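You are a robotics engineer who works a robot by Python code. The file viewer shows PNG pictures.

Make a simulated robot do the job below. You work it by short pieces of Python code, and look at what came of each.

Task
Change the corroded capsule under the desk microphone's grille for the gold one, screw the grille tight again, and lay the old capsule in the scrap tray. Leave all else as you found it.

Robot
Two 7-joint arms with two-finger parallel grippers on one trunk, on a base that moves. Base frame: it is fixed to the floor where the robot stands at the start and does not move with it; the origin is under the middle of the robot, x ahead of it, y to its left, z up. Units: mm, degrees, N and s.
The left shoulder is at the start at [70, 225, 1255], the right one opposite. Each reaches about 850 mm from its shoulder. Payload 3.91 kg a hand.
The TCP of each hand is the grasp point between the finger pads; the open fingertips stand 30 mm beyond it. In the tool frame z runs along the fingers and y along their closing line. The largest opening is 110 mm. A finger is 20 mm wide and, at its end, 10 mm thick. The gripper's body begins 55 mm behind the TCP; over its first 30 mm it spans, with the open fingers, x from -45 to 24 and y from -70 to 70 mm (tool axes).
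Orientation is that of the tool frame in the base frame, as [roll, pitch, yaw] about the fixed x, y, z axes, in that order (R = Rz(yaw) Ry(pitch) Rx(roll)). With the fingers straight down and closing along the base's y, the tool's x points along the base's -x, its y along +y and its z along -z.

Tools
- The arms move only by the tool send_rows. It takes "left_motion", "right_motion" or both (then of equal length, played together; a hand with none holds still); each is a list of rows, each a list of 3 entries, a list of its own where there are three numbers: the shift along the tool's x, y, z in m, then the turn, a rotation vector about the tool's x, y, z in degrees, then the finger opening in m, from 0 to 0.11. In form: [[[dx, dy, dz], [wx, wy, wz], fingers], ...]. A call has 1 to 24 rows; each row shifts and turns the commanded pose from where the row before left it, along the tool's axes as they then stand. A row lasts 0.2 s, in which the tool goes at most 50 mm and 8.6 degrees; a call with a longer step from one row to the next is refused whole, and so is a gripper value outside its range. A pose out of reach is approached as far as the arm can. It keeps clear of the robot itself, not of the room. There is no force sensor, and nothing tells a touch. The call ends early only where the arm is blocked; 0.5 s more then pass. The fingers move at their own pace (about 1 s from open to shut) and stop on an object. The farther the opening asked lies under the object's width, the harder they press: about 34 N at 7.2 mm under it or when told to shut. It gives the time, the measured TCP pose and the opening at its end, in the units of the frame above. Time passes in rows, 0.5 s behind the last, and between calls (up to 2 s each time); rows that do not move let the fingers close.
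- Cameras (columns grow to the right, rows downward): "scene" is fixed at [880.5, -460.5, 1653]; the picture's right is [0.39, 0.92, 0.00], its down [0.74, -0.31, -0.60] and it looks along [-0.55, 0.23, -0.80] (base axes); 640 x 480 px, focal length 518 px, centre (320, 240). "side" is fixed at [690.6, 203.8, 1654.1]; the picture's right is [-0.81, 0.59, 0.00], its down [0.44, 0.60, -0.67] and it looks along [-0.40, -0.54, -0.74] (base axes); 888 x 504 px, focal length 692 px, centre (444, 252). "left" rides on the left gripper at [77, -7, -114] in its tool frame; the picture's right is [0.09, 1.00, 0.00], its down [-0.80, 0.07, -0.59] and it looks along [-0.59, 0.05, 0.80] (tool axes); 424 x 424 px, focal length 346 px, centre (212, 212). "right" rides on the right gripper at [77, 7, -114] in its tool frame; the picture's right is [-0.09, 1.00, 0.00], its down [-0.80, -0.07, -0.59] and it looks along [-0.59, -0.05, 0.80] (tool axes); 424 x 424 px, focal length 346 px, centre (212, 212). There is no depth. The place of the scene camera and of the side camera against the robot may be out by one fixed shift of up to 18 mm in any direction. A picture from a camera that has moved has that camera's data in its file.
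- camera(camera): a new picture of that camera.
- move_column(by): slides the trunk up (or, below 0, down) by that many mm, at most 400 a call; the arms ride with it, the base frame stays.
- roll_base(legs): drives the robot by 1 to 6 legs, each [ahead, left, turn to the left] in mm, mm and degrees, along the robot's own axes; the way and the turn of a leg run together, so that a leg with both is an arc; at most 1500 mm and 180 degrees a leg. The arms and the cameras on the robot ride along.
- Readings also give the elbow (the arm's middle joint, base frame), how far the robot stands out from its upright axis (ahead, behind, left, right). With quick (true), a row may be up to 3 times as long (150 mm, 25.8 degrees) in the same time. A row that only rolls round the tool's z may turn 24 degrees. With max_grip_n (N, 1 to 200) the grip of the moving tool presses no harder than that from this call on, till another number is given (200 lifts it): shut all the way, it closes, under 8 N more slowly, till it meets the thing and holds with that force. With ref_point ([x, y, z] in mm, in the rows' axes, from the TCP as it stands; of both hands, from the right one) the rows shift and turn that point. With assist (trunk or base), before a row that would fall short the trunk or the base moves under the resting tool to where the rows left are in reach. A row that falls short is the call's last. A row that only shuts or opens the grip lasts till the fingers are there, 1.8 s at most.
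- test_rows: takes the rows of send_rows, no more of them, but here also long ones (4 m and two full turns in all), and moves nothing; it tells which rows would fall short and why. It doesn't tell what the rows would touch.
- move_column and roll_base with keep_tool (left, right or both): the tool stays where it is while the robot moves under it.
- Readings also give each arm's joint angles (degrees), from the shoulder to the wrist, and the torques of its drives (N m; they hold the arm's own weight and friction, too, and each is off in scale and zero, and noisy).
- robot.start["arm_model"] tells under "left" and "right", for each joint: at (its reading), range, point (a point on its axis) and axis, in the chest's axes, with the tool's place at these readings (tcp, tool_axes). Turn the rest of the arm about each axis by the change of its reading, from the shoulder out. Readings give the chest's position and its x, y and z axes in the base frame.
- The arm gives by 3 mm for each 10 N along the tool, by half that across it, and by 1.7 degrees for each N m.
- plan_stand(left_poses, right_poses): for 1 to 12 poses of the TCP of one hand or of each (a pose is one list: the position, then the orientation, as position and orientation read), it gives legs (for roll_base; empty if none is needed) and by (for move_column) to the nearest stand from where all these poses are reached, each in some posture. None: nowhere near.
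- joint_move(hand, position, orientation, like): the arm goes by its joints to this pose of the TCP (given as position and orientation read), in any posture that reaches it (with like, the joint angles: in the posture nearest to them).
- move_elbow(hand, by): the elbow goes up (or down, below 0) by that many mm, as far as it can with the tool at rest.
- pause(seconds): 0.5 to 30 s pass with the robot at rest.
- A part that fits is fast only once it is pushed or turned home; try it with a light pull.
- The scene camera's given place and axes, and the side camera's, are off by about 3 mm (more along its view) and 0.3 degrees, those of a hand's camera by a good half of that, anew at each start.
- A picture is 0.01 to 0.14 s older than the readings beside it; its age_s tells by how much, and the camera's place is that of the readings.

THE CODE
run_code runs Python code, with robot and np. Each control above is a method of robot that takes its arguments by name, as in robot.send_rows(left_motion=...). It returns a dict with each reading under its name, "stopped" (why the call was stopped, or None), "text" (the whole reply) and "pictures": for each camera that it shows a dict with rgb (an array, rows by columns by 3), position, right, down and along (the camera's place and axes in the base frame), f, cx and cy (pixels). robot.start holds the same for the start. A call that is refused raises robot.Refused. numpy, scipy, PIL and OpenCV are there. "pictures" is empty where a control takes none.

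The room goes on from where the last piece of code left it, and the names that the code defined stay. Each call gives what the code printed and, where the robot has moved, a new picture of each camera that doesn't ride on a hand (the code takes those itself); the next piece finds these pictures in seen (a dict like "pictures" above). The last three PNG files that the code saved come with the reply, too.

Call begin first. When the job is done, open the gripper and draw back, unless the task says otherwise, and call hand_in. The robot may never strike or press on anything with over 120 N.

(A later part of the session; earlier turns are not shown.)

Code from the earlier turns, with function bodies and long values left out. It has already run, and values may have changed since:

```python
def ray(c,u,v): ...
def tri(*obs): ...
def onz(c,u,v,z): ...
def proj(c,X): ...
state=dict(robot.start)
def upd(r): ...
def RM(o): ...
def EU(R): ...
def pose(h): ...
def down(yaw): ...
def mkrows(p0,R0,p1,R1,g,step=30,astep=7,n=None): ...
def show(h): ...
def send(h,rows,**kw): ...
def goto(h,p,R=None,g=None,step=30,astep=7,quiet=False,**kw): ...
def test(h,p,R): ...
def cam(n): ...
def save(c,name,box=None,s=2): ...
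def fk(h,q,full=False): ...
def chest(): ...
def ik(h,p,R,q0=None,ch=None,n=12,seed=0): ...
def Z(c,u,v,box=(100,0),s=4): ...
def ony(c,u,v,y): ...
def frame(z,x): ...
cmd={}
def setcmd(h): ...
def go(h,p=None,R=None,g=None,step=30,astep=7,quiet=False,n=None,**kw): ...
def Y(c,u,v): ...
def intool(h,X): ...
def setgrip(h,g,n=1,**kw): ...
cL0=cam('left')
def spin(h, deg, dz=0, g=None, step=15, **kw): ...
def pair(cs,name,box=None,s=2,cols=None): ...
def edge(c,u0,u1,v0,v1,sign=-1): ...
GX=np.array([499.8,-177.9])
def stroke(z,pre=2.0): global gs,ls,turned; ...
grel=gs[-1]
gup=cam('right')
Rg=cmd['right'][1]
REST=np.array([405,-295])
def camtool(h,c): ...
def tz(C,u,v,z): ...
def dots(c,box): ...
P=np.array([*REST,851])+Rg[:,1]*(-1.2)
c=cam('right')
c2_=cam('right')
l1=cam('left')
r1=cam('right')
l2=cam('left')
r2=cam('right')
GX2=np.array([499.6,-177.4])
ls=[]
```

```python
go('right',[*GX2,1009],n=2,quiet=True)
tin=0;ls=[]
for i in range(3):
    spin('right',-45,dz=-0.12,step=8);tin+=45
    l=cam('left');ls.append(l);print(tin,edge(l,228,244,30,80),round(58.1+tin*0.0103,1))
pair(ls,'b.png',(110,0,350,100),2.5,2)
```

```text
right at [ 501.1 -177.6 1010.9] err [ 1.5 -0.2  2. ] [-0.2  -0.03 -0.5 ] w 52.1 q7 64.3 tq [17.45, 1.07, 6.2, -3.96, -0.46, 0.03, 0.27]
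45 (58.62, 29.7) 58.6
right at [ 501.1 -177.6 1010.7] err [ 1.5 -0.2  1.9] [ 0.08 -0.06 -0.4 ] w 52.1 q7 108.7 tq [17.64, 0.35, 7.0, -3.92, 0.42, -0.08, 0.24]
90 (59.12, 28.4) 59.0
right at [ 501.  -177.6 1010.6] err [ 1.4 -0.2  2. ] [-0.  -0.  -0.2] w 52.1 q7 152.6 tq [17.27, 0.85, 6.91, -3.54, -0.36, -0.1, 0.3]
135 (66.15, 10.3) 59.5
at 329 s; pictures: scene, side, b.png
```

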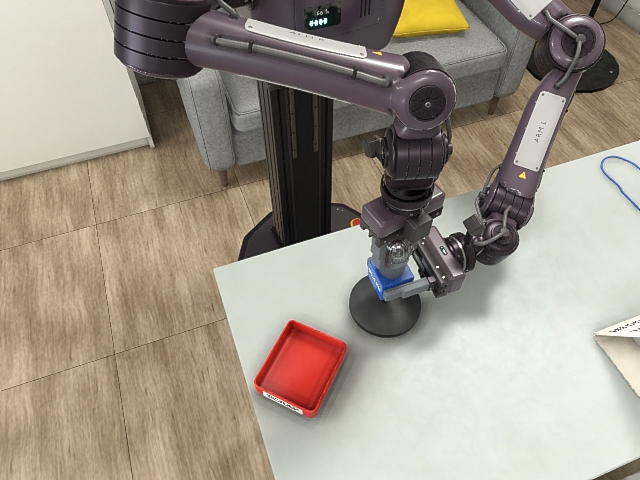

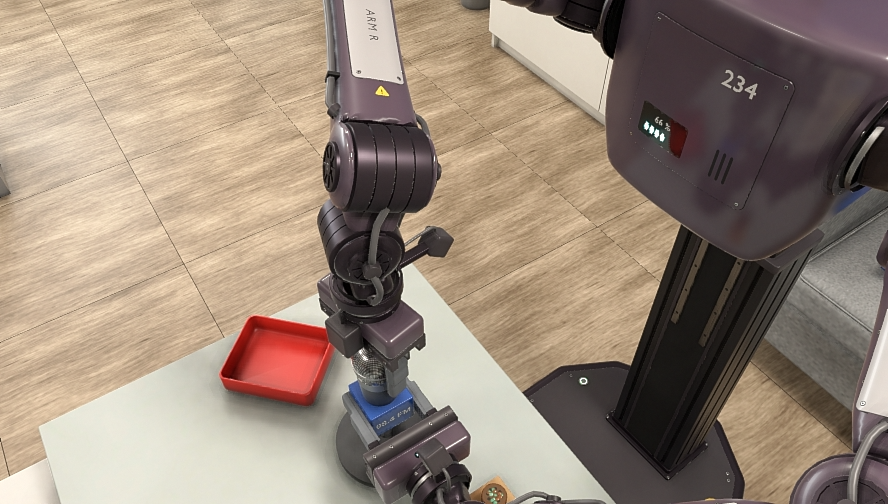

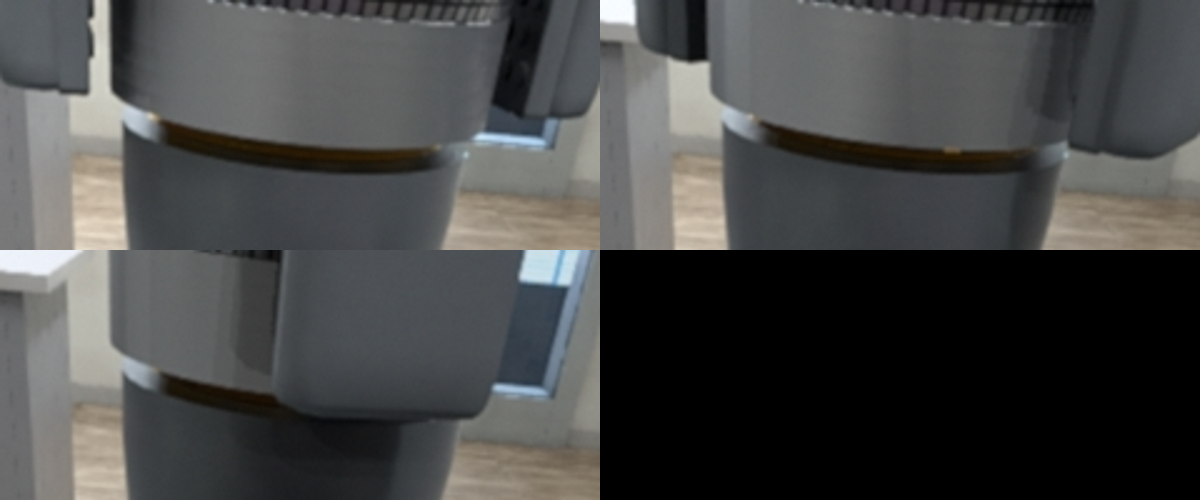

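```python
def regrip(z,back=315):
    go('right',[*GX2,cmd['right'][0][2]+1.0],n=2,quiet=True)
    setgrip('right',0.066,n=2)
    spin('right',back,step=20)
    go('right',[*GX2,z],n=2)
    g=cam('right')
    setgrip('right',0.0,max_grip_n=7)
    setgrip('right',0.0,n=3,max_grip_n=200)
    go('right',[*GX2,z-1.0],n=2,quiet=True)
    return g
ls=[];gs=[]
for z in (1011.0,1010.3):
    gs.append(regrip(z))
    for i in range(7):
        spin('right',-45,dz=-0.11,step=8);tin+=45
        l=cam('left');e=edge(l,228,244,30,80);print(tin,e,round(58.1+tin*0.0103,1),state['left_joint torques'])
        if i in(1,5):ls.append(l)
        if abs(state['right_joint torques'][6]-0.22)>0.3: print('torque');break
pair(ls,'b.png',(110,0,350,100),2.5,2);pair(gs,'a.png',(112,80,312,260),3,2)
```

```text
right w 66.0 [501.0, -177.6, 1012.0] tq [18.23, -0.15, 7.05, -4.08, -0.09, 0.18, 0.21]
right at [ 500.6 -175.8 1011.8] err [1.  1.6 2.2] [-0.04 -0.22 -0.1 ] w 66.0 q7 -151.6 tq [17.66, 1.31, 5.64, -5.9, -0.23, 0.13, 0.25]
right at [ 500.  -176.9 1012.5] err [0.4 0.5 1.5] [-0.18 -0.24 -0.4 ] w 66.0 q [125.3, 11.6, -133.0, 96.7, -51.6, 29.9, -151.3] tq [18.07, 1.6, 5.11, -5.43, -0.18, 0.11, 0.25]
right w 52.7 [501.1, -176.7, 1013.1] tq [17.87, 2.14, 5.08, -5.61, -0.26, 0.16, 0.2]
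right w 52.1 [501.1, -176.7, 1013.1] tq [18.28, 1.58, 4.99, -5.57, -0.37, 0.14, 0.23]
right at [ 500.9 -176.8 1013. ] err [1.3 0.6 3.1] [-0.  -0.  -0.3] w 52.1 q7 -111.0 tq [16.74, 1.88, 4.66, -4.1, -1.01, 0.23, 0.29]
180 (59.84, 32.5) 60.0 [10.89, 1.97, 4.9, 0.78, 1.77, 0.32, 0.26]
right at [ 500.7 -176.8 1012.9] err [1.1 0.6 3.1] [ 0.  -0.  -0.2] w 52.1 q7 -69.2 tq [17.36, 0.18, 5.78, -4.45, -0.56, 0.04, 0.21]
225 (60.38, 26.0) 60.4 [12.13, 1.83, 4.32, 0.93, 1.26, 0.38, 0.23]
right at [ 500.4 -177.1 1011.8] err [0.8 0.3 2.1] [ 0.11 -0.08 -0.4 ] w 52.1 q7 -25.5 tq [16.87, 0.66, 6.14, -2.99, -0.5, 0.06, 0.29]
270 (61.17, 9.7) 60.9 [11.89, 2.12, 4.36, 0.97, 1.27, 0.41, 0.14]
right at [ 500.5 -176.8 1011.7] err [0.9 0.6 2.1] [ 0.  -0.  -0.5] w 52.1 q7 19.2 tq [17.36, 1.11, 5.87, -3.64, -1.01, -0.02, 0.28]
315 (61.36, 32.9) 61.3 [11.76, 1.78, 4.45, 0.57, 1.41, 0.64, 0.21]
right at [ 500.7 -176.7 1011.6] err [1.1 0.7 2.2] [-0.1  -0.02 -0.1 ] w 52.1 q7 64.0 tq [18.64, 0.87, 7.09, -4.48, -0.61, -0.07, 0.3]
360 (61.91, 36.0) 61.8 [12.0, 1.53, 4.49, 0.95, 1.31, 0.37, 0.2]
right at [ 500.3 -176.6 1012.8] err [0.7 0.8 3.5] [-0.  -0.  -0.4] w 52.1 q7 109.4 tq [18.65, 1.37, 6.16, -4.6, -1.02, 0.15, 0.31]
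405 (62.08, 35.3) 62.3 [12.44, 2.73, 3.92, 1.08, 1.14, -0.29, 0.01]
right at [ 500.4 -176.8 1012.7] err [0.8 0.6 3.5] [-0.18 -0.13 -0.4 ] w 52.1 q7 152.9 tq [17.99, 1.93, 5.92, -3.97, -1.0, -0.1, 0.3]
450 (63.65, 8.1) 62.7 [11.2, 1.86, 4.36, 0.59, 1.37, 0.43, 0.09]
right w 66.1 [500.3, -177.8, 1012.7] tq [18.73, -0.23, 6.86, -4.1, -0.11, 0.15, 0.16]
right at [ 498.8 -177.8 1013.3] err [-0.8 -0.4  3.1] [0.06 0.08 0.1 ] w 66.1 q7 -152.6 tq [17.14, 0.78, 5.19, -5.91, -0.08, 0.11, 0.26]
right at [ 498.8 -177.8 1013.2] err [-0.8 -0.4  2.9] [-0.06 -0.08 -0.2 ] w 66.1 q [124.5, 12.4, -131.8, 96.4, -53.2, 29.7, -152.4] tq [17.47, 1.14, 5.2, -5.59, -0.16, 0.13, 0.3]
right w 52.7 [500.8, -176.6, 1012.0] tq [18.56, 1.5, 4.42, -5.34, -0.92, 0.32, 0.19]
right w 51.9 [500.8, -176.6, 1012.0] tq [18.34, 1.37, 4.4, -5.05, -1.0, 0.44, 0.23]
right at [ 500.7 -176.7 1011.8] err [1.1 0.7 2.6] [-0.21  0.07 -0.3 ] w 52.0 q7 -111.8 tq [16.93, 1.5, 5.77, -4.64, -0.41, 0.04, 0.28]
495 (63.25, 35.9) 63.2 [11.19, 1.56, 4.33, 1.42, 1.57, 0.05, 0.13]
right at [ 500.4 -176.7 1011.7] err [0.8 0.7 2.6] [ 0.08 -0.06 -0.4 ] w 52.0 q7 -70.1 tq [17.35, 1.42, 5.78, -3.31, -0.82, -0.18, 0.32]
540 (63.88, 29.6) 63.7 [11.84, 1.75, 4.61, 0.74, 1.4, 0.43, 0.16]
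right at [ 500.3 -176.5 1011.6] err [0.7 0.9 2.6] [ 0.11 -0.08 -0.2 ] w 52.0 q7 -26.0 tq [17.55, 1.71, 4.98, -4.25, -1.02, -0.3, 0.25]
585 (64.0, 11.8) 64.1 [11.75, 1.39, 4.43, 1.43, 1.62, 0.32, 0.08]
right at [ 499.7 -174.5 1012.2] err [0.1 2.9 3.3] [ 0.08 -0.06 -0.4 ] w 52.0 q7 19.1 tq [17.74, 2.02, 5.3, -4.23, -1.01, -0.54, 0.29]
630 (64.78, 29.9) 64.6 [11.39, 1.73, 4.72, 0.87, 1.75, 0.45, 0.23]
right at [ 499.8 -174.4 1012.1] err [0.2 3.  3.4] [ 0.11 -0.08 -0.4 ] w 52.0 q7 64.2 tq [17.01, 1.0, 5.71, -3.88, -1.01, 0.03, 0.28]
675 (65.02, 37.4) 65.1 [12.41, 2.28, 3.96, 1.61, 1.17, -0.16, 0.0]
right at [ 500.1 -174.5 1012. ] err [0.5 2.9 3.4] [ 0.1 -0.2 -0.2] w 52.0 q7 109.3 tq [15.92, 0.95, 4.96, -3.29, -0.86, -0.04, 0.28]
720 (65.68, 36.1) 65.5 [11.79, 1.77, 4.38, 1.0, 1.44, 0.44, 0.13]
right at [ 500.2 -174.7 1011.9] err [0.6 2.7 3.4] [ 0.03 -0.2  -0.4 ] w 52.0 q7 153.4 tq [17.52, 0.94, 5.28, -3.37, -1.04, 0.31, 0.24]
765 (65.8, 15.2) 66.0 [10.83, 1.4, 4.81, 0.8, 1.82, 0.46, 0.27]
at 369 s; pictures: scene, side, b.png, a.png
```

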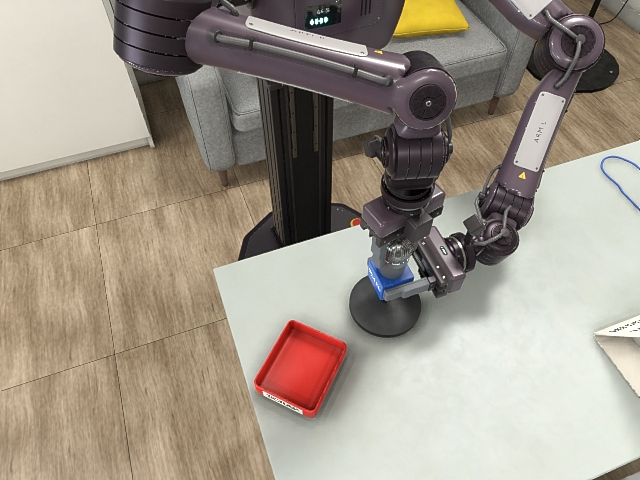

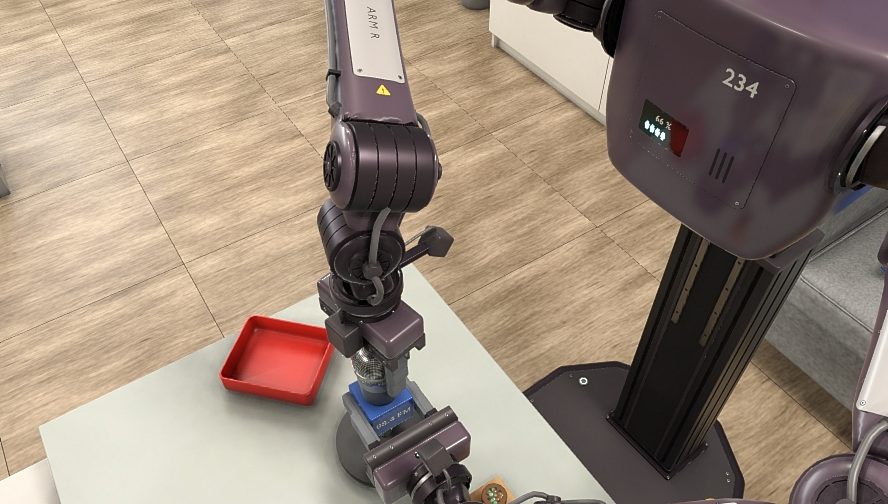

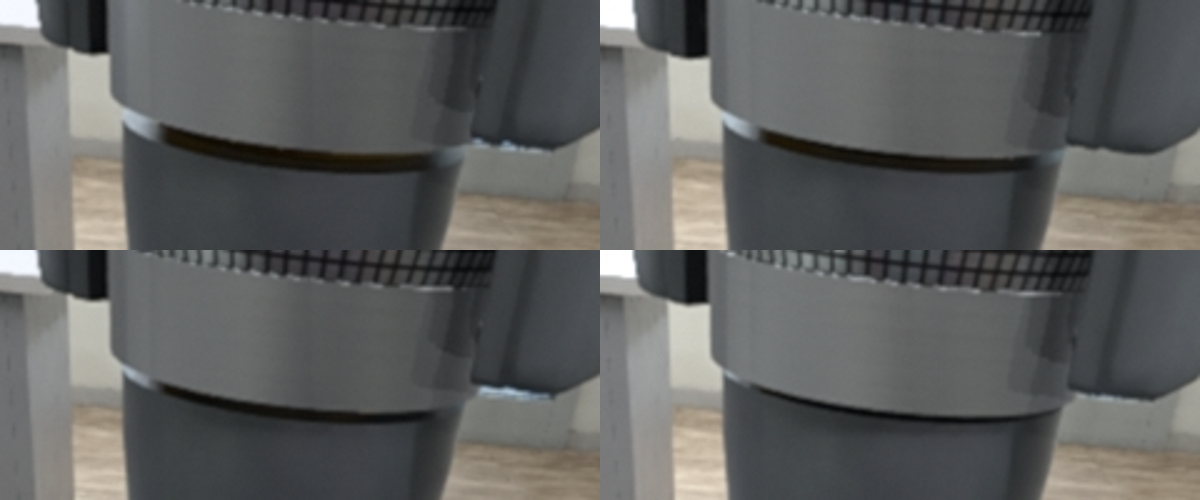

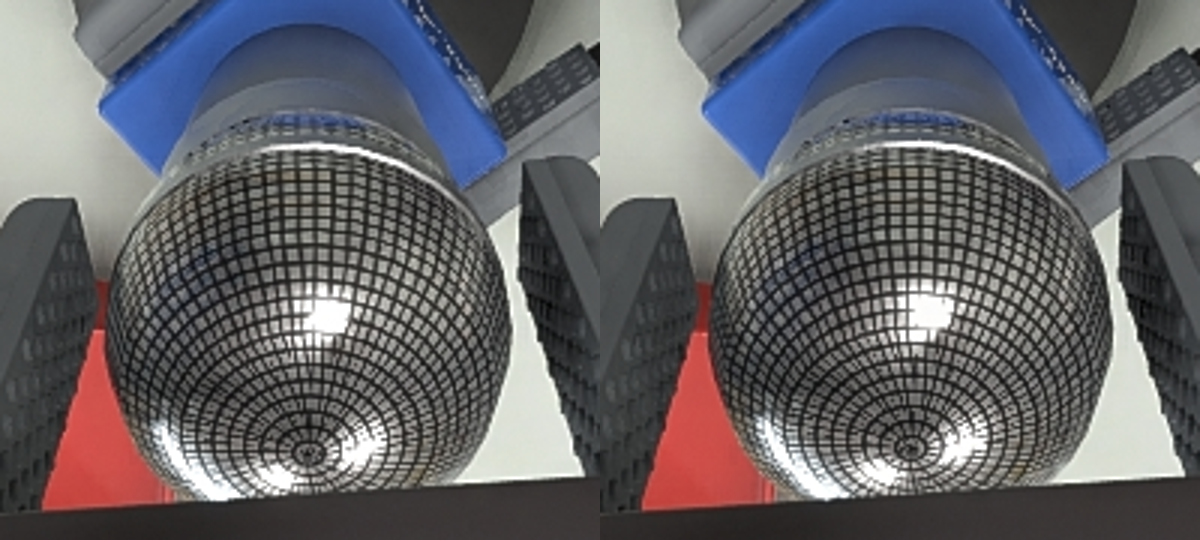

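```python
GX2=np.array([500.2,-177.0])
g=regrip(1009.8)
ls=[];gs=[cam('right')]
for d in [45,45,45,30,15,15,10,10,10,10,10,10,10,10,10,10,10]:
    spin('right',-d,dz=-0.0024*d,step=5);tin+=d
    l=cam('left');e=edge(l,228,244,30,80);print('  ',tin,e,round(58.1+tin*0.0103,1),state['left_joint torques'])
    ls.append(l);gs.append(cam('right'))
    if abs(state['right_joint torques'][6]-0.25)>0.25: print('torque');break
pair([ls[2],ls[-1]],'b.png',(110,0,350,100),2.5,2);pair([gs[-2],gs[-1]],'a.png',(112,80,312,260),3,2)
```

```text
right w 66.2 [500.1, -175.0, 1012.2] tq [18.78, -0.01, 7.06, -3.96, -0.1, 0.11, 0.2]
right at [ 501.3 -176.9 1013. ] err [1.1 0.1 3.5] [ 0.08 -0.06 -0.  ] w 66.2 q7 -152.4 tq [17.59, 1.09, 4.95, -5.53, -0.17, 0.19, 0.25]
right at [ 500.1 -175.5 1011.8] err [-0.1  1.5  2. ] [ 0.  -0.  -0.2] w 66.2 q [124.5, 12.1, -132.0, 96.3, -52.8, 29.6, -152.1] tq [18.07, 1.9, 5.95, -5.24, -0.23, 0.13, 0.25]
right w 52.5 [500.1, -175.2, 1012.3] tq [17.71, 1.63, 5.22, -5.74, -0.37, 0.17, 0.21]
right w 52.4 [500.1, -175.2, 1012.3] tq [18.08, 1.28, 5.59, -5.55, -0.28, 0.25, 0.22]
right at [ 500.6 -175.  1012.2] err [0.4 2.  3.5] [-0.33  0.15 -0.  ] w 51.9 q7 -111.9 tq [16.8, 1.39, 5.28, -5.38, -0.2, -0.55, 0.27]
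   810 (66.92, 36.8) 66.4 [11.68, 0.07, 4.21, 1.49, 1.26, 0.78, 0.12]
right at [ 501.3 -176.  1012.9] err [1.1 1.  4.3] [0.14 0.02 0.1 ] w 51.9 q7 -70.5 tq [15.96, 1.56, 5.05, -3.77, -0.83, 0.01, 0.27]
   855 (67.28, 30.5) 66.9 [11.2, 1.71, 4.65, 1.05, 1.6, 0.43, 0.17]
right at [ 501.5 -176.4 1012.8] err [1.3 0.6 4.3] [ 0.03 -0.2   0.2 ] w 51.9 q7 -26.6 tq [17.11, 1.03, 6.31, -3.87, -0.51, 0.06, 0.24]
   900 (67.7, 15.3) 67.4 [11.61, 0.4, 4.55, 1.11, 1.42, 0.43, 0.14]
right at [ 501.4 -175.3 1012.1] err [1.2 1.7 3.7] [-0.04 -0.09 -0.2 ] w 51.9 q7 3.4 tq [16.61, -0.18, 6.72, -3.09, -0.43, 0.48, 0.23]
   930 (68.11, 23.6) 67.7 [11.47, 1.65, 4.71, 1.32, 1.54, -0.15, 0.13]
right at [ 501.4 -175.4 1012. ] err [1.2 1.6 3.6] [-0.06 -0.08 -0.1 ] w 51.9 q7 18.7 tq [16.23, 0.7, 5.95, -3.65, -0.33, 0.09, 0.24]
   945 (68.23, 24.6) 67.8 [11.37, 1.11, 4.43, 1.67, 1.6, 0.12, 0.16]
right at [ 501.3 -175.5 1012. ] err [1.1 1.5 3.7] [-0.06  0.08  0.  ] w 51.9 q7 33.5 tq [17.25, 0.82, 6.23, -3.01, -0.26, -0.01, 0.3]
   960 (68.41, 21.8) 68.0 [11.52, 1.04, 4.49, 1.02, 1.5, 0.46, 0.15]
right at [ 501.2 -175.6 1012. ] err [1.  1.4 3.7] [ 0.  -0.  -0.2] w 51.9 q7 43.1 tq [16.89, 0.76, 6.48, -3.98, -0.36, 0.13, 0.27]
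   970 (68.55, 24.4) 68.1 [12.45, 1.18, 3.76, 1.98, 1.2, 0.05, 0.03]
right at [ 501.1 -175.6 1012. ] err [0.9 1.4 3.7] [ 0.  -0.  -0.1] w 51.9 q7 53.7 tq [17.19, 0.89, 6.31, -3.86, -0.46, 0.03, 0.28]
   980 (68.67, 23.5) 68.2 [11.39, 1.13, 4.51, 1.04, 1.4, 0.5, 0.22]
right at [ 501.  -175.6 1011.9] err [0.8 1.4 3.6] [ 0.  -0.  -0.4] w 51.9 q7 63.4 tq [17.11, 0.41, 7.17, -4.14, 0.26, -0.08, 0.25]
   990 (68.84, 23.7) 68.3 [12.33, 0.75, 4.06, 1.96, 1.17, 0.1, 0.0]
right at [ 500.9 -175.6 1011.9] err [0.7 1.4 3.7] [-0.  -0.  -0.3] w 51.9 q7 74.3 tq [16.99, -0.5, 6.96, -4.26, 0.31, -0.06, 0.23]
   1000 (68.94, 23.0) 68.4 [11.3, 1.14, 4.41, 1.84, 1.46, 0.34, 0.19]
right at [ 501.4 -177.5 1013.1] err [ 1.2 -0.5  4.9] [-0.02 -0.1  -0.2 ] w 51.9 q7 83.5 tq [17.34, 0.23, 6.99, -4.29, 0.38, -0.1, 0.3]
   1010 (69.07, 22.9) 68.5 [10.97, -0.03, 4.79, 1.18, 1.63, 0.61, 0.27]
right at [ 501.3 -177.5 1013. ] err [ 1.1 -0.5  4.8] [ 0.06 -0.13 -0.  ] w 51.9 q7 93.7 tq [17.43, 0.02, 7.43, -4.26, 0.38, -0.13, 0.31]
   1020 (69.23, 22.0) 68.6 [11.65, 0.76, 4.33, 2.14, 1.47, 0.16, 0.09]
right at [ 501.3 -177.4 1013. ] err [ 1.1 -0.4  4.8] [-0.09  0.05 -0.2 ] w 51.9 q7 103.2 tq [18.06, 0.9, 7.16, -5.1, 0.49, -0.52, 0.25]
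   1030 (69.36, 21.5) 68.7 [11.02, -0.35, 4.83, 1.46, 1.67, 0.78, 0.25]
right at [ 501.2 -177.3 1013. ] err [ 1.  -0.3  4.9] [ 0. -0.  0.] w 51.9 q7 113.7 tq [18.07, 0.74, 6.23, -5.16, -0.27, -0.51, 0.3]
   1040 (69.44, 21.5) 68.8 [10.86, -0.07, 4.55, 1.28, 1.57, 0.67, 0.19]
right at [ 501.1 -177.3 1013. ] err [ 0.9 -0.3  4.9] [-0.  -0.  -0.3] w 51.9 q7 123.3 tq [17.79, 0.93, 6.36, -4.66, -0.28, -0.48, 0.3]
   1050 (69.54, 21.5) 68.9 [11.87, -0.13, 4.22, 1.49, 1.28, 0.65, 0.12]
right at [ 501.1 -177.2 1012.9] err [ 0.9 -0.2  4.8] [-0.09 -0.05  0.  ] w 51.9 q7 134.2 tq [17.79, 1.47, 6.17, -4.68, -0.43, -0.56, 0.38]
   1060 (69.7, 22.2) 69.0 [11.59, 0.13, 4.3, 1.11, 1.42, 0.74, 0.23]
right at [ 501.1 -177.1 1012.9] err [ 0.9 -0.1  4.8] [0.09 0.03 0.1 ] w 51.9 q7 143.2 tq [18.2, 1.84, 5.86, -5.18, -0.42, -0.59, 0.51]
   1070 (69.72, 18.3) 69.1 [11.0, 0.09, 4.77, 1.26, 1.58, 0.89, 0.24]
torque
at 396 s; pictures: scene, side, b.png, a.png
```

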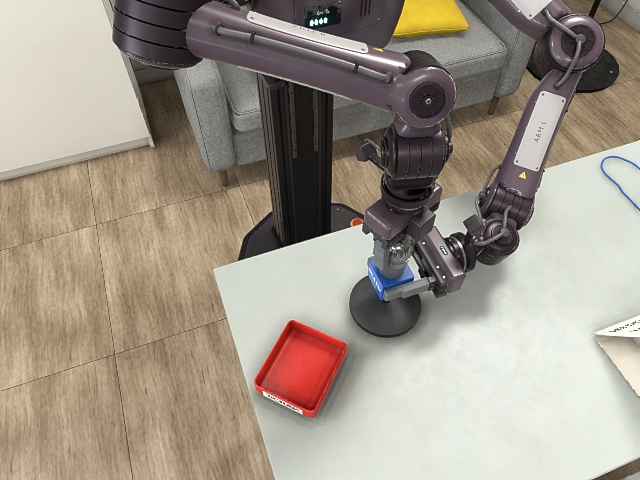

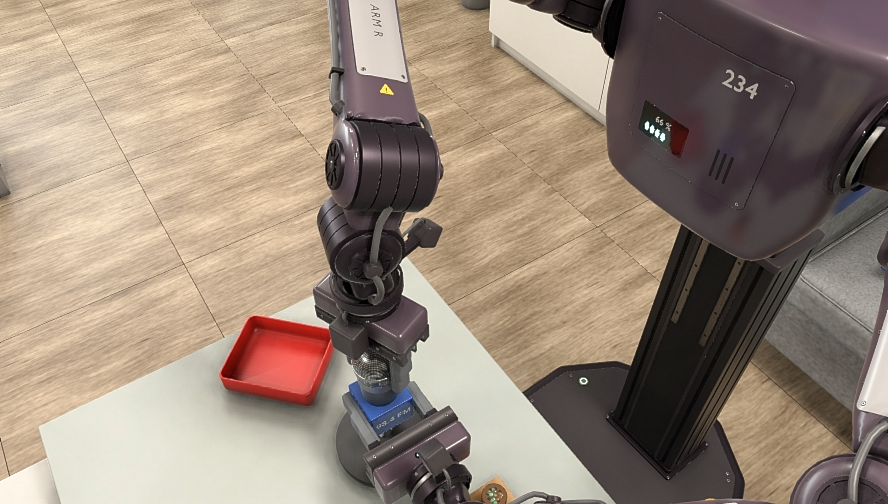

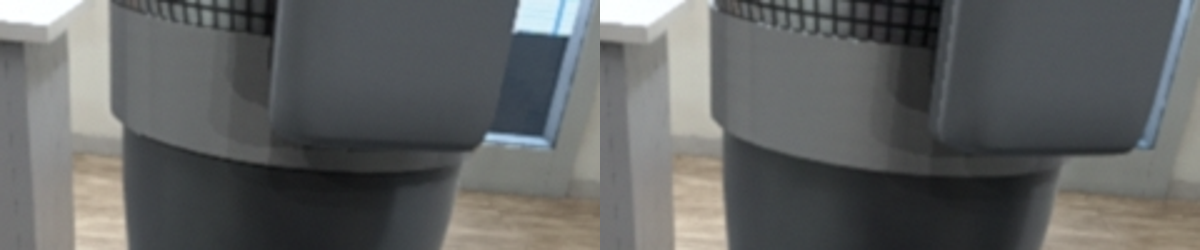

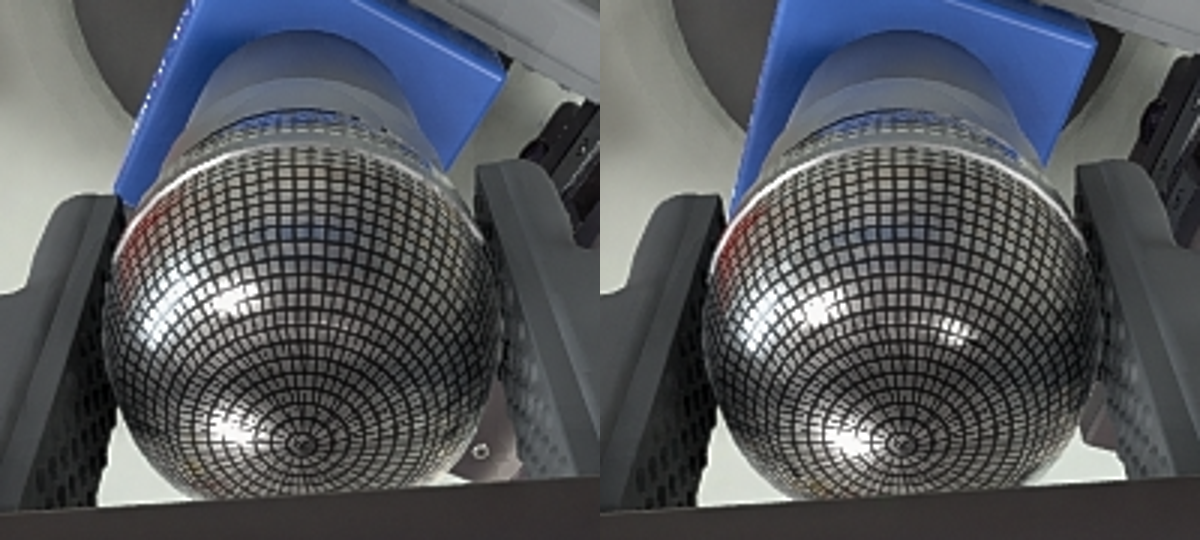

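```python
go('right',cmd['right'][0]+[0,0,1.5],n=2,quiet=True)
gs=[]
for i in range(7):
    spin('right',-3,step=1.5);tin+=3
    l=cam('left');gs.append(cam('right'));print('  ',tin,edge(l,190,205,45,80),state['left_joint torques'],state['left_orientation'])
    if state['right_joint torques'][6]>1.15: print('torque');break
pair([gs[0],gs[-1]],'a.png',(112,80,312,260),3,2)
```

```text
right at [ 500.8 -175.8 1012.7] err [0.6 1.2 3.1] [-0.  -0.   0.3] w 51.9 q7 145.9 tq [20.15, 1.85, 7.21, -5.38, -0.54, -0.59, 0.45]
   1073 (64.43, 17.6) [10.75, 0.53, 4.85, 1.37, 1.83, 0.58, 0.29] [2.8, -89.8, 83.7]
right at [ 500.9 -175.7 1012.7] err [0.7 1.3 3.1] [-0.1  -0.02  0.5 ] w 51.9 q7 148.7 tq [20.05, 1.89, 7.52, -5.73, -0.54, -0.48, 0.52]
   1076 (64.14, 19.5) [10.46, 0.76, 4.62, 1.4, 1.69, 0.34, 0.26] [0.6, -89.7, 85.8]
right at [ 500.9 -175.7 1012.7] err [0.7 1.3 3.1] [-0.12  0.08  0.5 ] w 51.9 q7 151.5 tq [19.65, 1.52, 6.95, -5.53, -0.65, -0.47, 0.52]
   1079 (64.15, 19.2) [10.29, -0.19, 4.67, 1.71, 1.77, 0.72, 0.24] [0.4, -89.7, 85.9]
right at [ 500.9 -175.6 1012.7] err [0.7 1.4 3.1] [-0. -0.  1.] w 51.9 q7 154.2 tq [19.97, 1.65, 7.01, -5.48, -0.29, -0.5, 0.72]
   1082 (64.21, 18.9) [10.28, 0.76, 4.52, 1.95, 1.75, 0.5, 0.22] [0.6, -89.8, 85.7]
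right at [ 501.1 -175.6 1012.8] err [0.9 1.4 3.2] [-0.08 -0.21  1.2 ] w 52.5 q7 157.1 tq [19.57, 2.24, 7.21, -4.54, -1.08, 0.07, 0.82]
   1085 (63.98, 17.6) [10.86, 0.61, 4.63, 1.21, 1.68, 0.61, 0.35] [1.6, -89.6, 84.6]
right at [ 501.2 -175.5 1012.8] err [1.  1.5 3.2] [-0.1  0.1  1.1] w 52.6 q7 159.8 tq [18.55, 0.84, 6.85, -4.93, -0.76, 0.0, 0.79]
   1088 (64.17, 14.7) [11.8, 0.53, 3.84, 1.64, 1.17, 0.27, 0.1] [1.4, -89.7, 84.7]
right at [ 501.4 -175.6 1012.7] err [1.2 1.4 3.1] [-0.01 -0.2   0.7 ] w 52.5 q7 162.9 tq [19.01, 0.59, 7.18, -4.27, -0.5, 0.03, 0.78]
   1091 (64.19, 16.6) [11.49, -0.31, 3.98, 1.61, 1.08, 0.44, 0.11] [2.2, -89.7, 83.8]
at 401 s; pictures: scene, side, a.png
```

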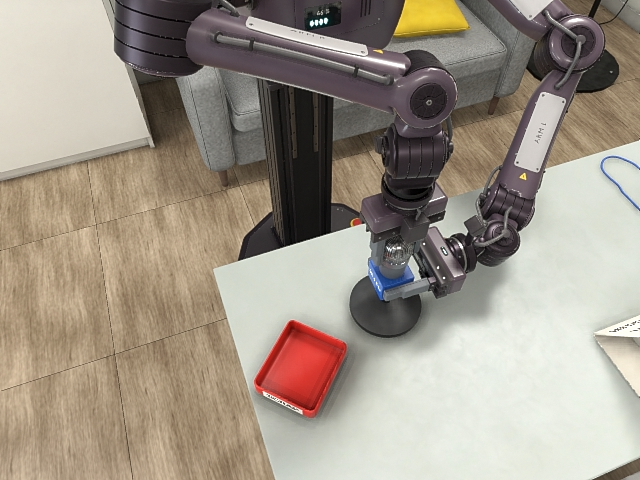

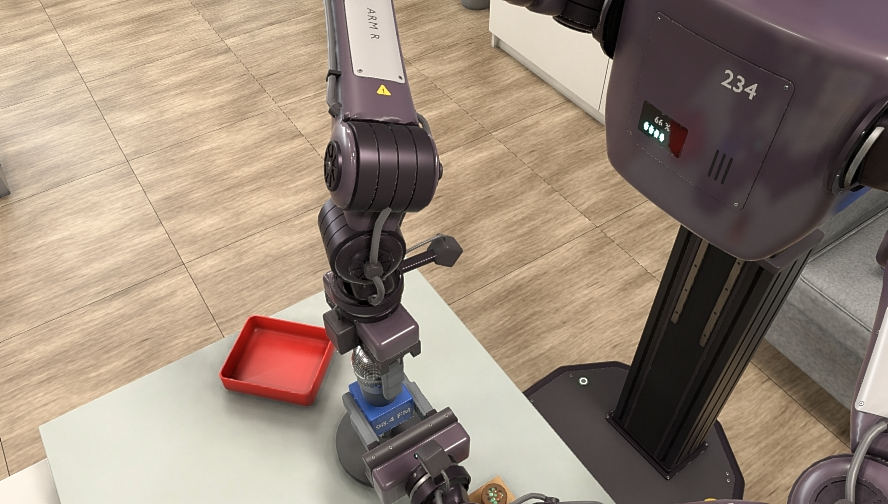

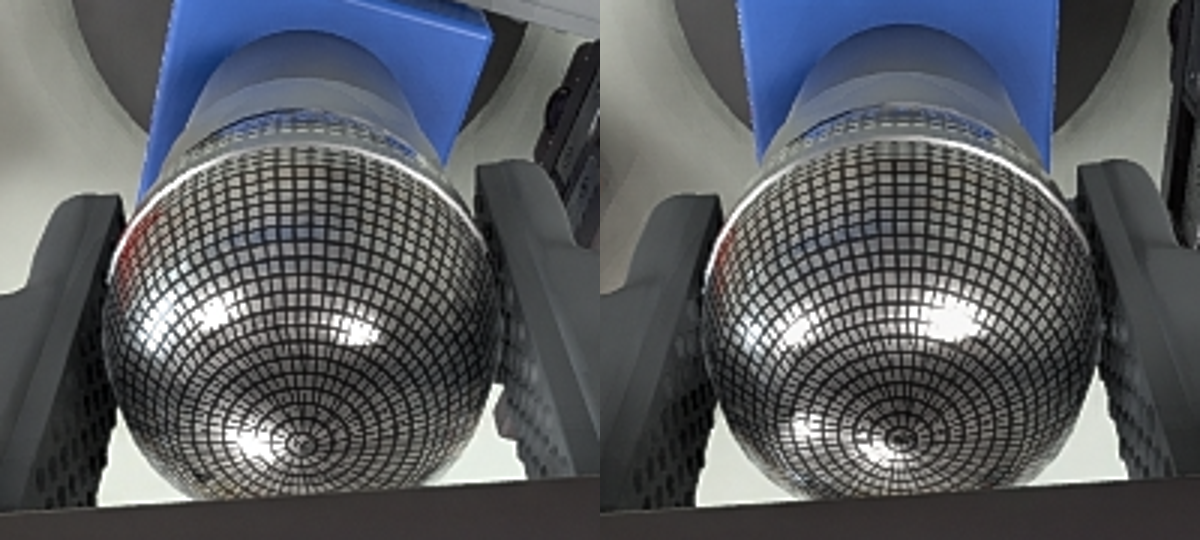

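```python
spin('right',1.0,step=1)
setgrip('right',0.066,n=2)
spin('right',108,step=15)
go('right',[*GX2,1009],n=2)
setgrip('right',0.0,max_grip_n=7)
setgrip('right',0.0,n=3,max_grip_n=200)
ls=[cam('left')];gs=[cam('right')]
for i in range(5):
    spin('right',-3,step=1.5)
    ls.append(cam('left'));gs.append(cam('right'))
pair(ls,'b.png',(150,0,310,30),7,1);pair([gs[0],gs[-1]],'a.png',(112,80,312,260),3,2)
```

```text
right at [ 501.4 -175.7 1012.7] err [1.2 1.3 3.1] [-0.1 -0.1 -0.3] w 52.5 q7 162.8 tq [18.82, 0.87, 7.1, -4.5, -0.13, -0.01, 0.32]
right w 66.7 [501.6, -175.7, 1013.0] tq [18.54, 0.23, 7.05, -3.86, -0.09, 0.12, 0.26]
right at [ 501.5 -177.  1012.8] err [1.3 0.  3.2] [-0.23 -0.28 -0.2 ] w 66.7 q7 61.7 tq [17.81, 1.35, 6.12, -4.75, -0.07, -0.04, 0.28]
right at [ 500.7 -176.5 1011.9] err [0.5 0.5 2.9] [-0.13 -0.25 -0.4 ] w 66.7 q [121.5, 14.2, -127.7, 95.6, -58.3, 27.0, 62.4] tq [18.22, 1.26, 5.39, -4.69, -0.18, 0.09, 0.2]
right w 51.5 [500.8, -177.0, 1013.2] tq [16.87, 0.16, 5.52, -4.36, -0.26, 0.34, 0.16]
right w 51.1 [500.7, -177.0, 1013.2] tq [17.17, 0.33, 4.86, -4.69, -0.32, 0.22, 0.22]
right at [ 500.6 -176.6 1013.2] err [0.4 0.4 4.2] [-0.12  0.07  1.6 ] w 51.2 q7 63.1 tq [17.37, 1.51, 5.16, -4.91, -0.83, 0.32, 0.99]
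right at [ 500.8 -176.3 1012.6] err [0.6 0.7 3.6] [-0.31  0.04  2.  ] w 51.5 q7 65.4 tq [16.68, 2.2, 5.2, -5.46, -0.88, 0.22, 1.15]
right at [ 500.9 -176.4 1012.5] err [0.7 0.6 3.5] [-0.2  -0.03  1.7 ] w 51.9 q7 68.4 tq [16.85, 1.97, 5.42, -6.07, -0.62, -0.09, 1.03]
right at [ 500.9 -176.8 1012.3] err [0.7 0.2 3.3] [-0.1  -0.01  1.1 ] w 52.1 q7 71.5 tq [16.74, 1.27, 5.21, -5.77, -0.57, -0.22, 0.92]
right at [ 500.8 -176.8 1012.2] err [0.6 0.2 3.2] [-0.3   0.09  1.  ] w 52.8 q7 74.3 tq [18.19, 1.94, 6.71, -5.74, -0.12, -0.21, 0.84]
at 412 s; pictures: scene, side, b.png, a.png
```

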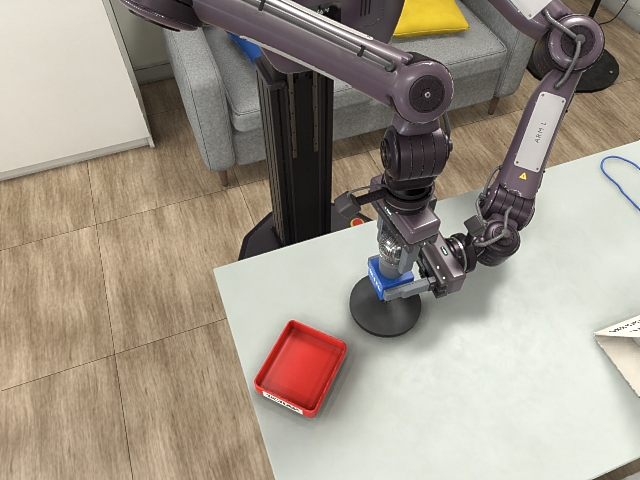

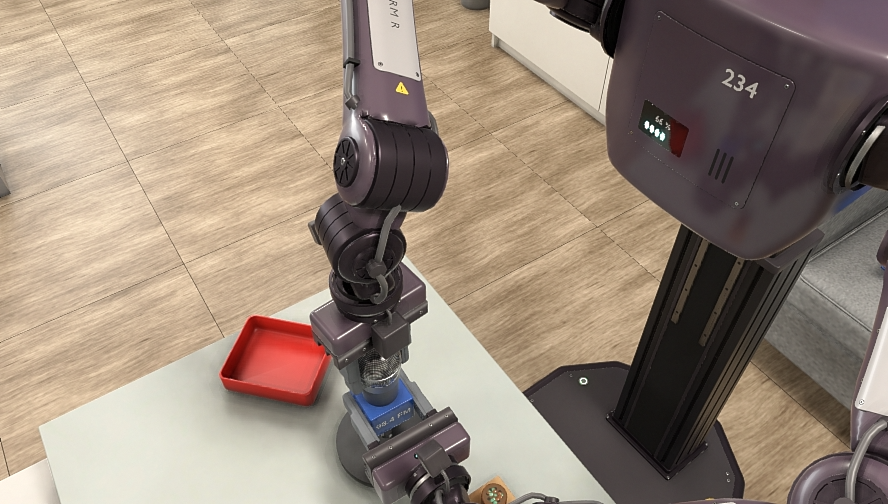

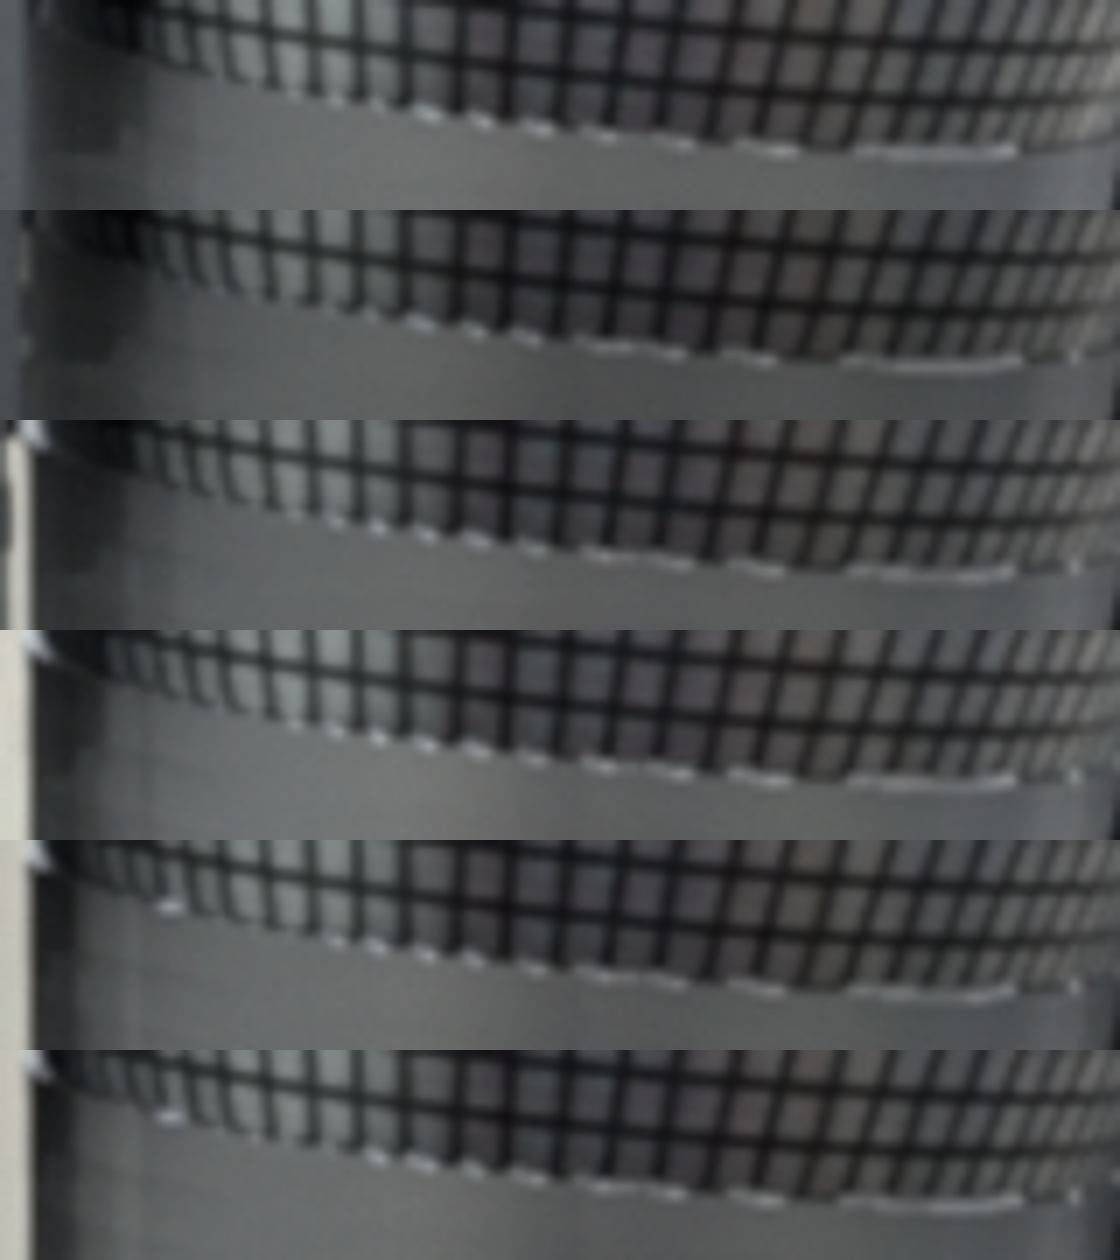

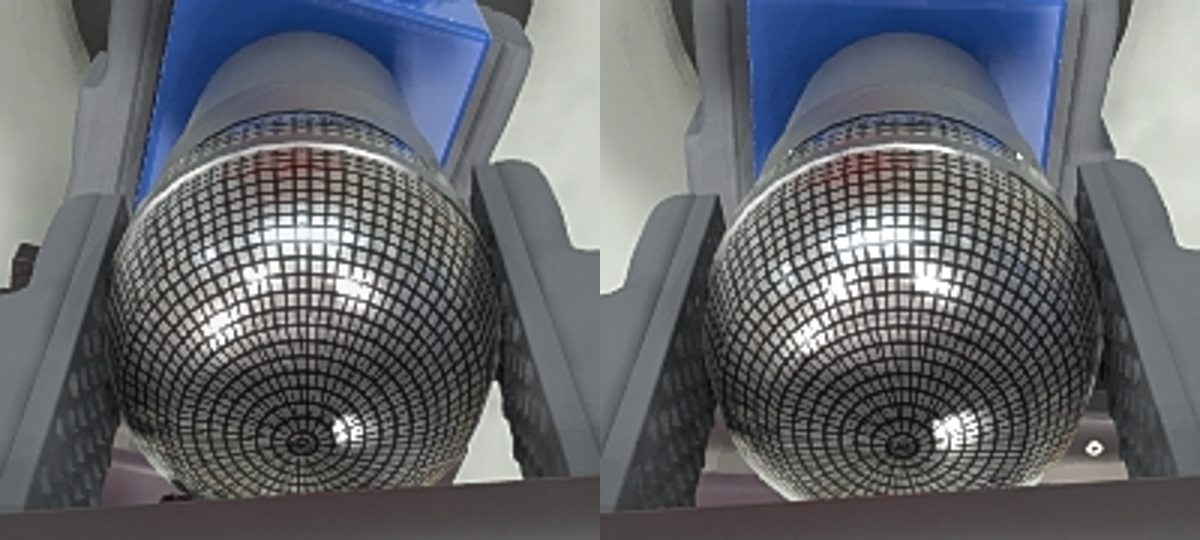

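```python
setgrip('right',0.060,n=2);setgrip('right',0.075,n=2)
go('right',[*GX2,1085],step=12)
Ltight=cam('left')
setgrip('left',0.062,n=2);setgrip('left',0.085,n=2)
go('left',[500.4,-176,945],step=8)
go('left',[504,-90,950],step=12)
Lfin=cam('left')
go('left',[505,-20,1020],step=20)
go('left',[460,200,1100],down(0))
pair([cL0,Ltight],'b.png',(110,0,350,220),2.5,2);save(Lfin,'a.png')
```

```text
right w 59.7 [500.7, -176.8, 1012.7] tq [17.91, 0.79, 6.24, -4.8, -0.26, -0.03, 0.32]
right w 74.7 [500.9, -176.8, 1011.7] tq [17.79, 0.4, 6.22, -4.89, -0.15, 0.07, 0.27]
right at [ 500.5 -175.9 1089.9] err [0.3 1.1 4.9] [-0.08 -0.5  -0.1 ] w 74.7 q [127.6, 16.0, -121.7, 94.1, -67.4, 33.8, 73.1] tq [17.75, 0.58, 5.82, -5.75, -0.27, 0.15, 0.22]
left w 61.9 [501.9, -173.4, 926.0] tq [11.52, 1.55, 4.09, 1.73, 1.43, 0.25, 0.01]
left w 84.8 [501.9, -173.0, 925.5] tq [11.77, 0.39, 4.35, 1.25, 1.39, 0.32, 0.1]
left at [ 500.8 -173.1  944. ] err [ 0.4  2.9 -1. ] [-0.17  0.1   0.1 ] w 84.8 q [67.0, 28.6, -113.8, 75.0, 27.6, 45.1, -105.7] tq [11.05, 0.51, 4.45, 1.26, 1.44, 0.34, 0.1]
left at [503.8 -85.5 948.3] err [-0.2  4.5 -1.7] [-0.18  0.09 -0.1 ] w 84.8 q [68.0, 39.3, -114.4, 77.7, 29.0, 53.2, -105.1] tq [10.82, 2.06, 4.44, 0.82, 1.35, 0.31, 0.1]
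left at [ 507.   -13.7 1018.9] err [ 2.   6.3 -1.1] [-0.08  0.06  0.1 ] w 84.8 q [77.4, 53.0, -115.2, 87.5, 25.8, 58.2, -101.6] tq [10.14, 2.51, 4.9, 0.71, 1.35, 0.32, 0.11]
left at [ 460.7  205.  1097.1] err [ 0.7  5.  -2.9] [-0.3 -0.   0.3] w 84.8 q [136.0, 55.1, -128.7, 105.4, -84.3, 23.9, -46.9] tq [8.74, -6.26, 4.74, -2.18, -0.01, 0.01, 0.01]
at 426 s; pictures: scene, side, b.png, a.png
```

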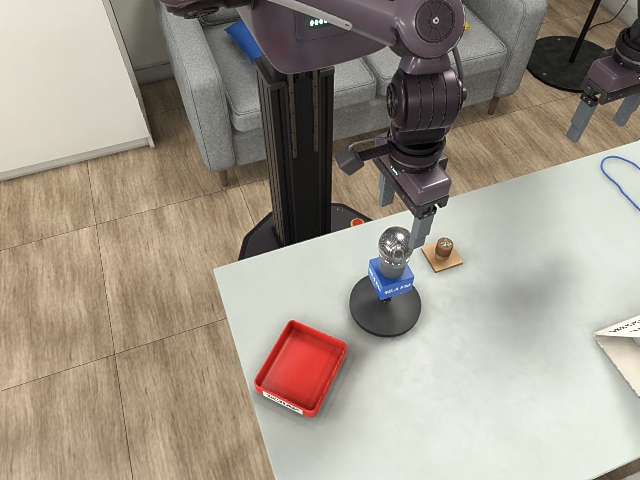

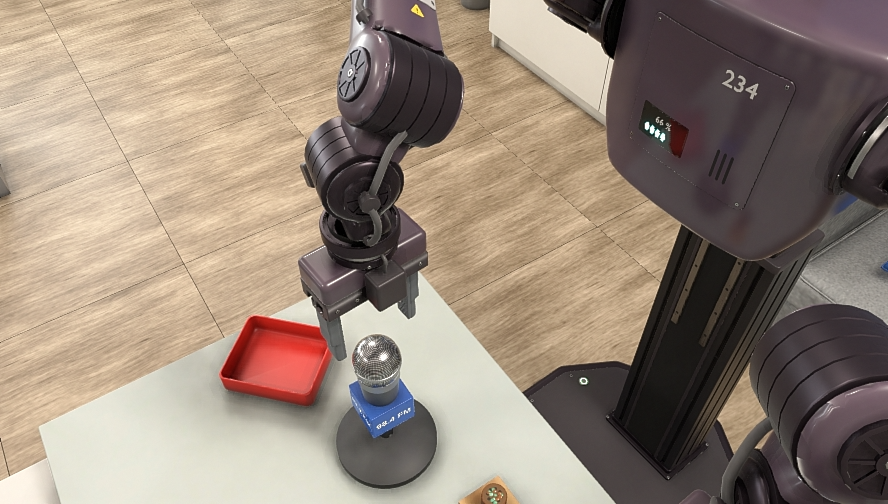

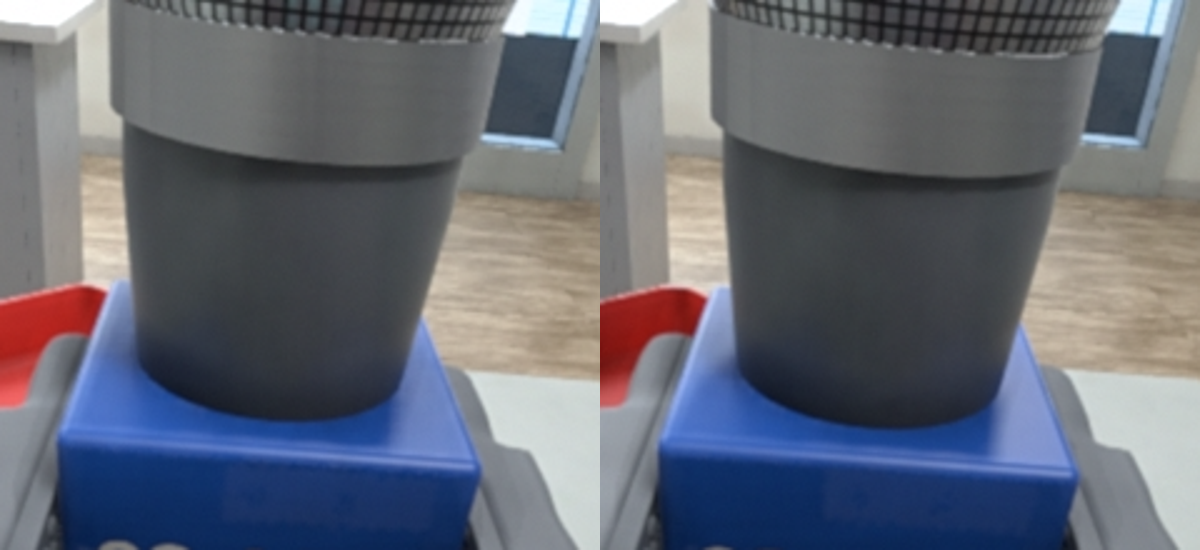

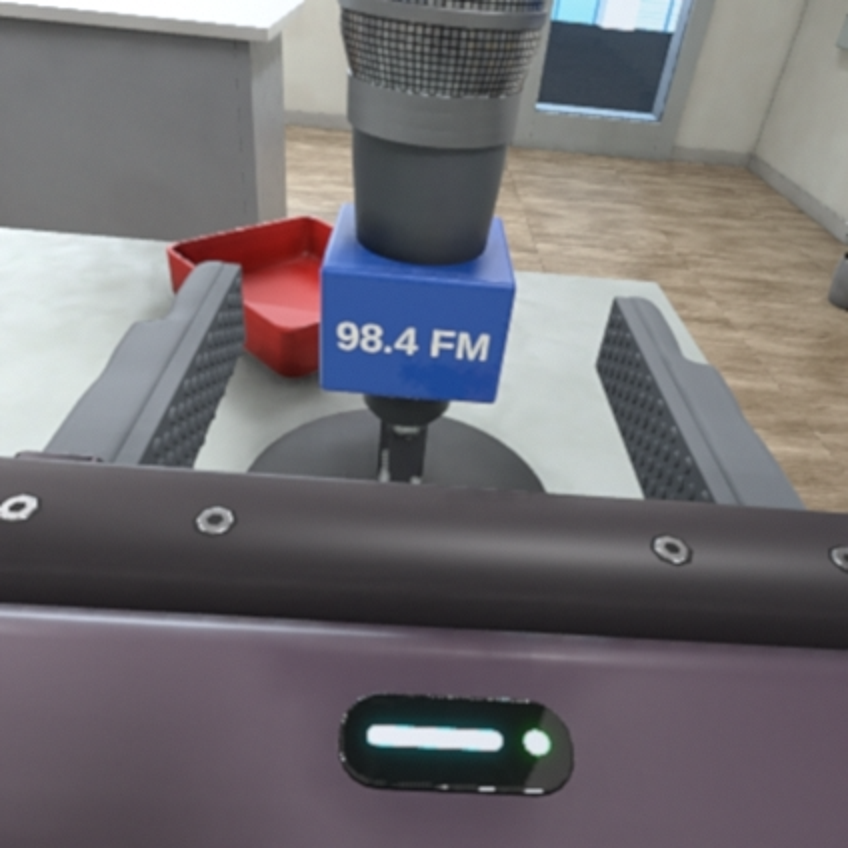

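```python
setcmd('right')
cmd['right']=(cmd['right'][0]-[0,0,1.0],cmd['right'][1])
H2=np.array([447.5,-27.5])
go('right',[*H2,1090],down(0),g=0.05,step=20)
go('right',[*H2,920],step=20)
go('right',[*H2,874],step=8)
a=cam('right');save(a,'a.png',(112,60,312,260),4)
```

```text
right at [ 448.   -26.3 1091.4] err [0.5 1.2 1.4] [ 0.   0.2 -0.1] w 50.2 q [135.2, -7.7, -123.5, 89.3, -49.4, 45.1, 10.3] tq [14.86, 6.49, 4.17, -7.19, -0.19, -0.02, 0.27]
right at [446.6 -27.6 920.9] err [-0.9 -0.1  0.9] [ 0.   0.3 -0.2] w 50.2 q [107.6, -9.5, -124.5, 83.0, -54.5, 21.5, 4.3] tq [17.88, 2.78, 5.87, -4.09, -0.04, -0.03, 0.27]
right at [448.8 -28.2 874.8] err [ 1.3 -0.7  0.8] [ 0.   0.3 -0.2] w 50.2 q [98.7, -9.6, -124.3, 78.0, -56.3, 15.5, 0.0] tq [18.49, 1.45, 6.19, -3.14, -0.14, 0.02, 0.28]
at 433 s; pictures: scene, side, a.png
```

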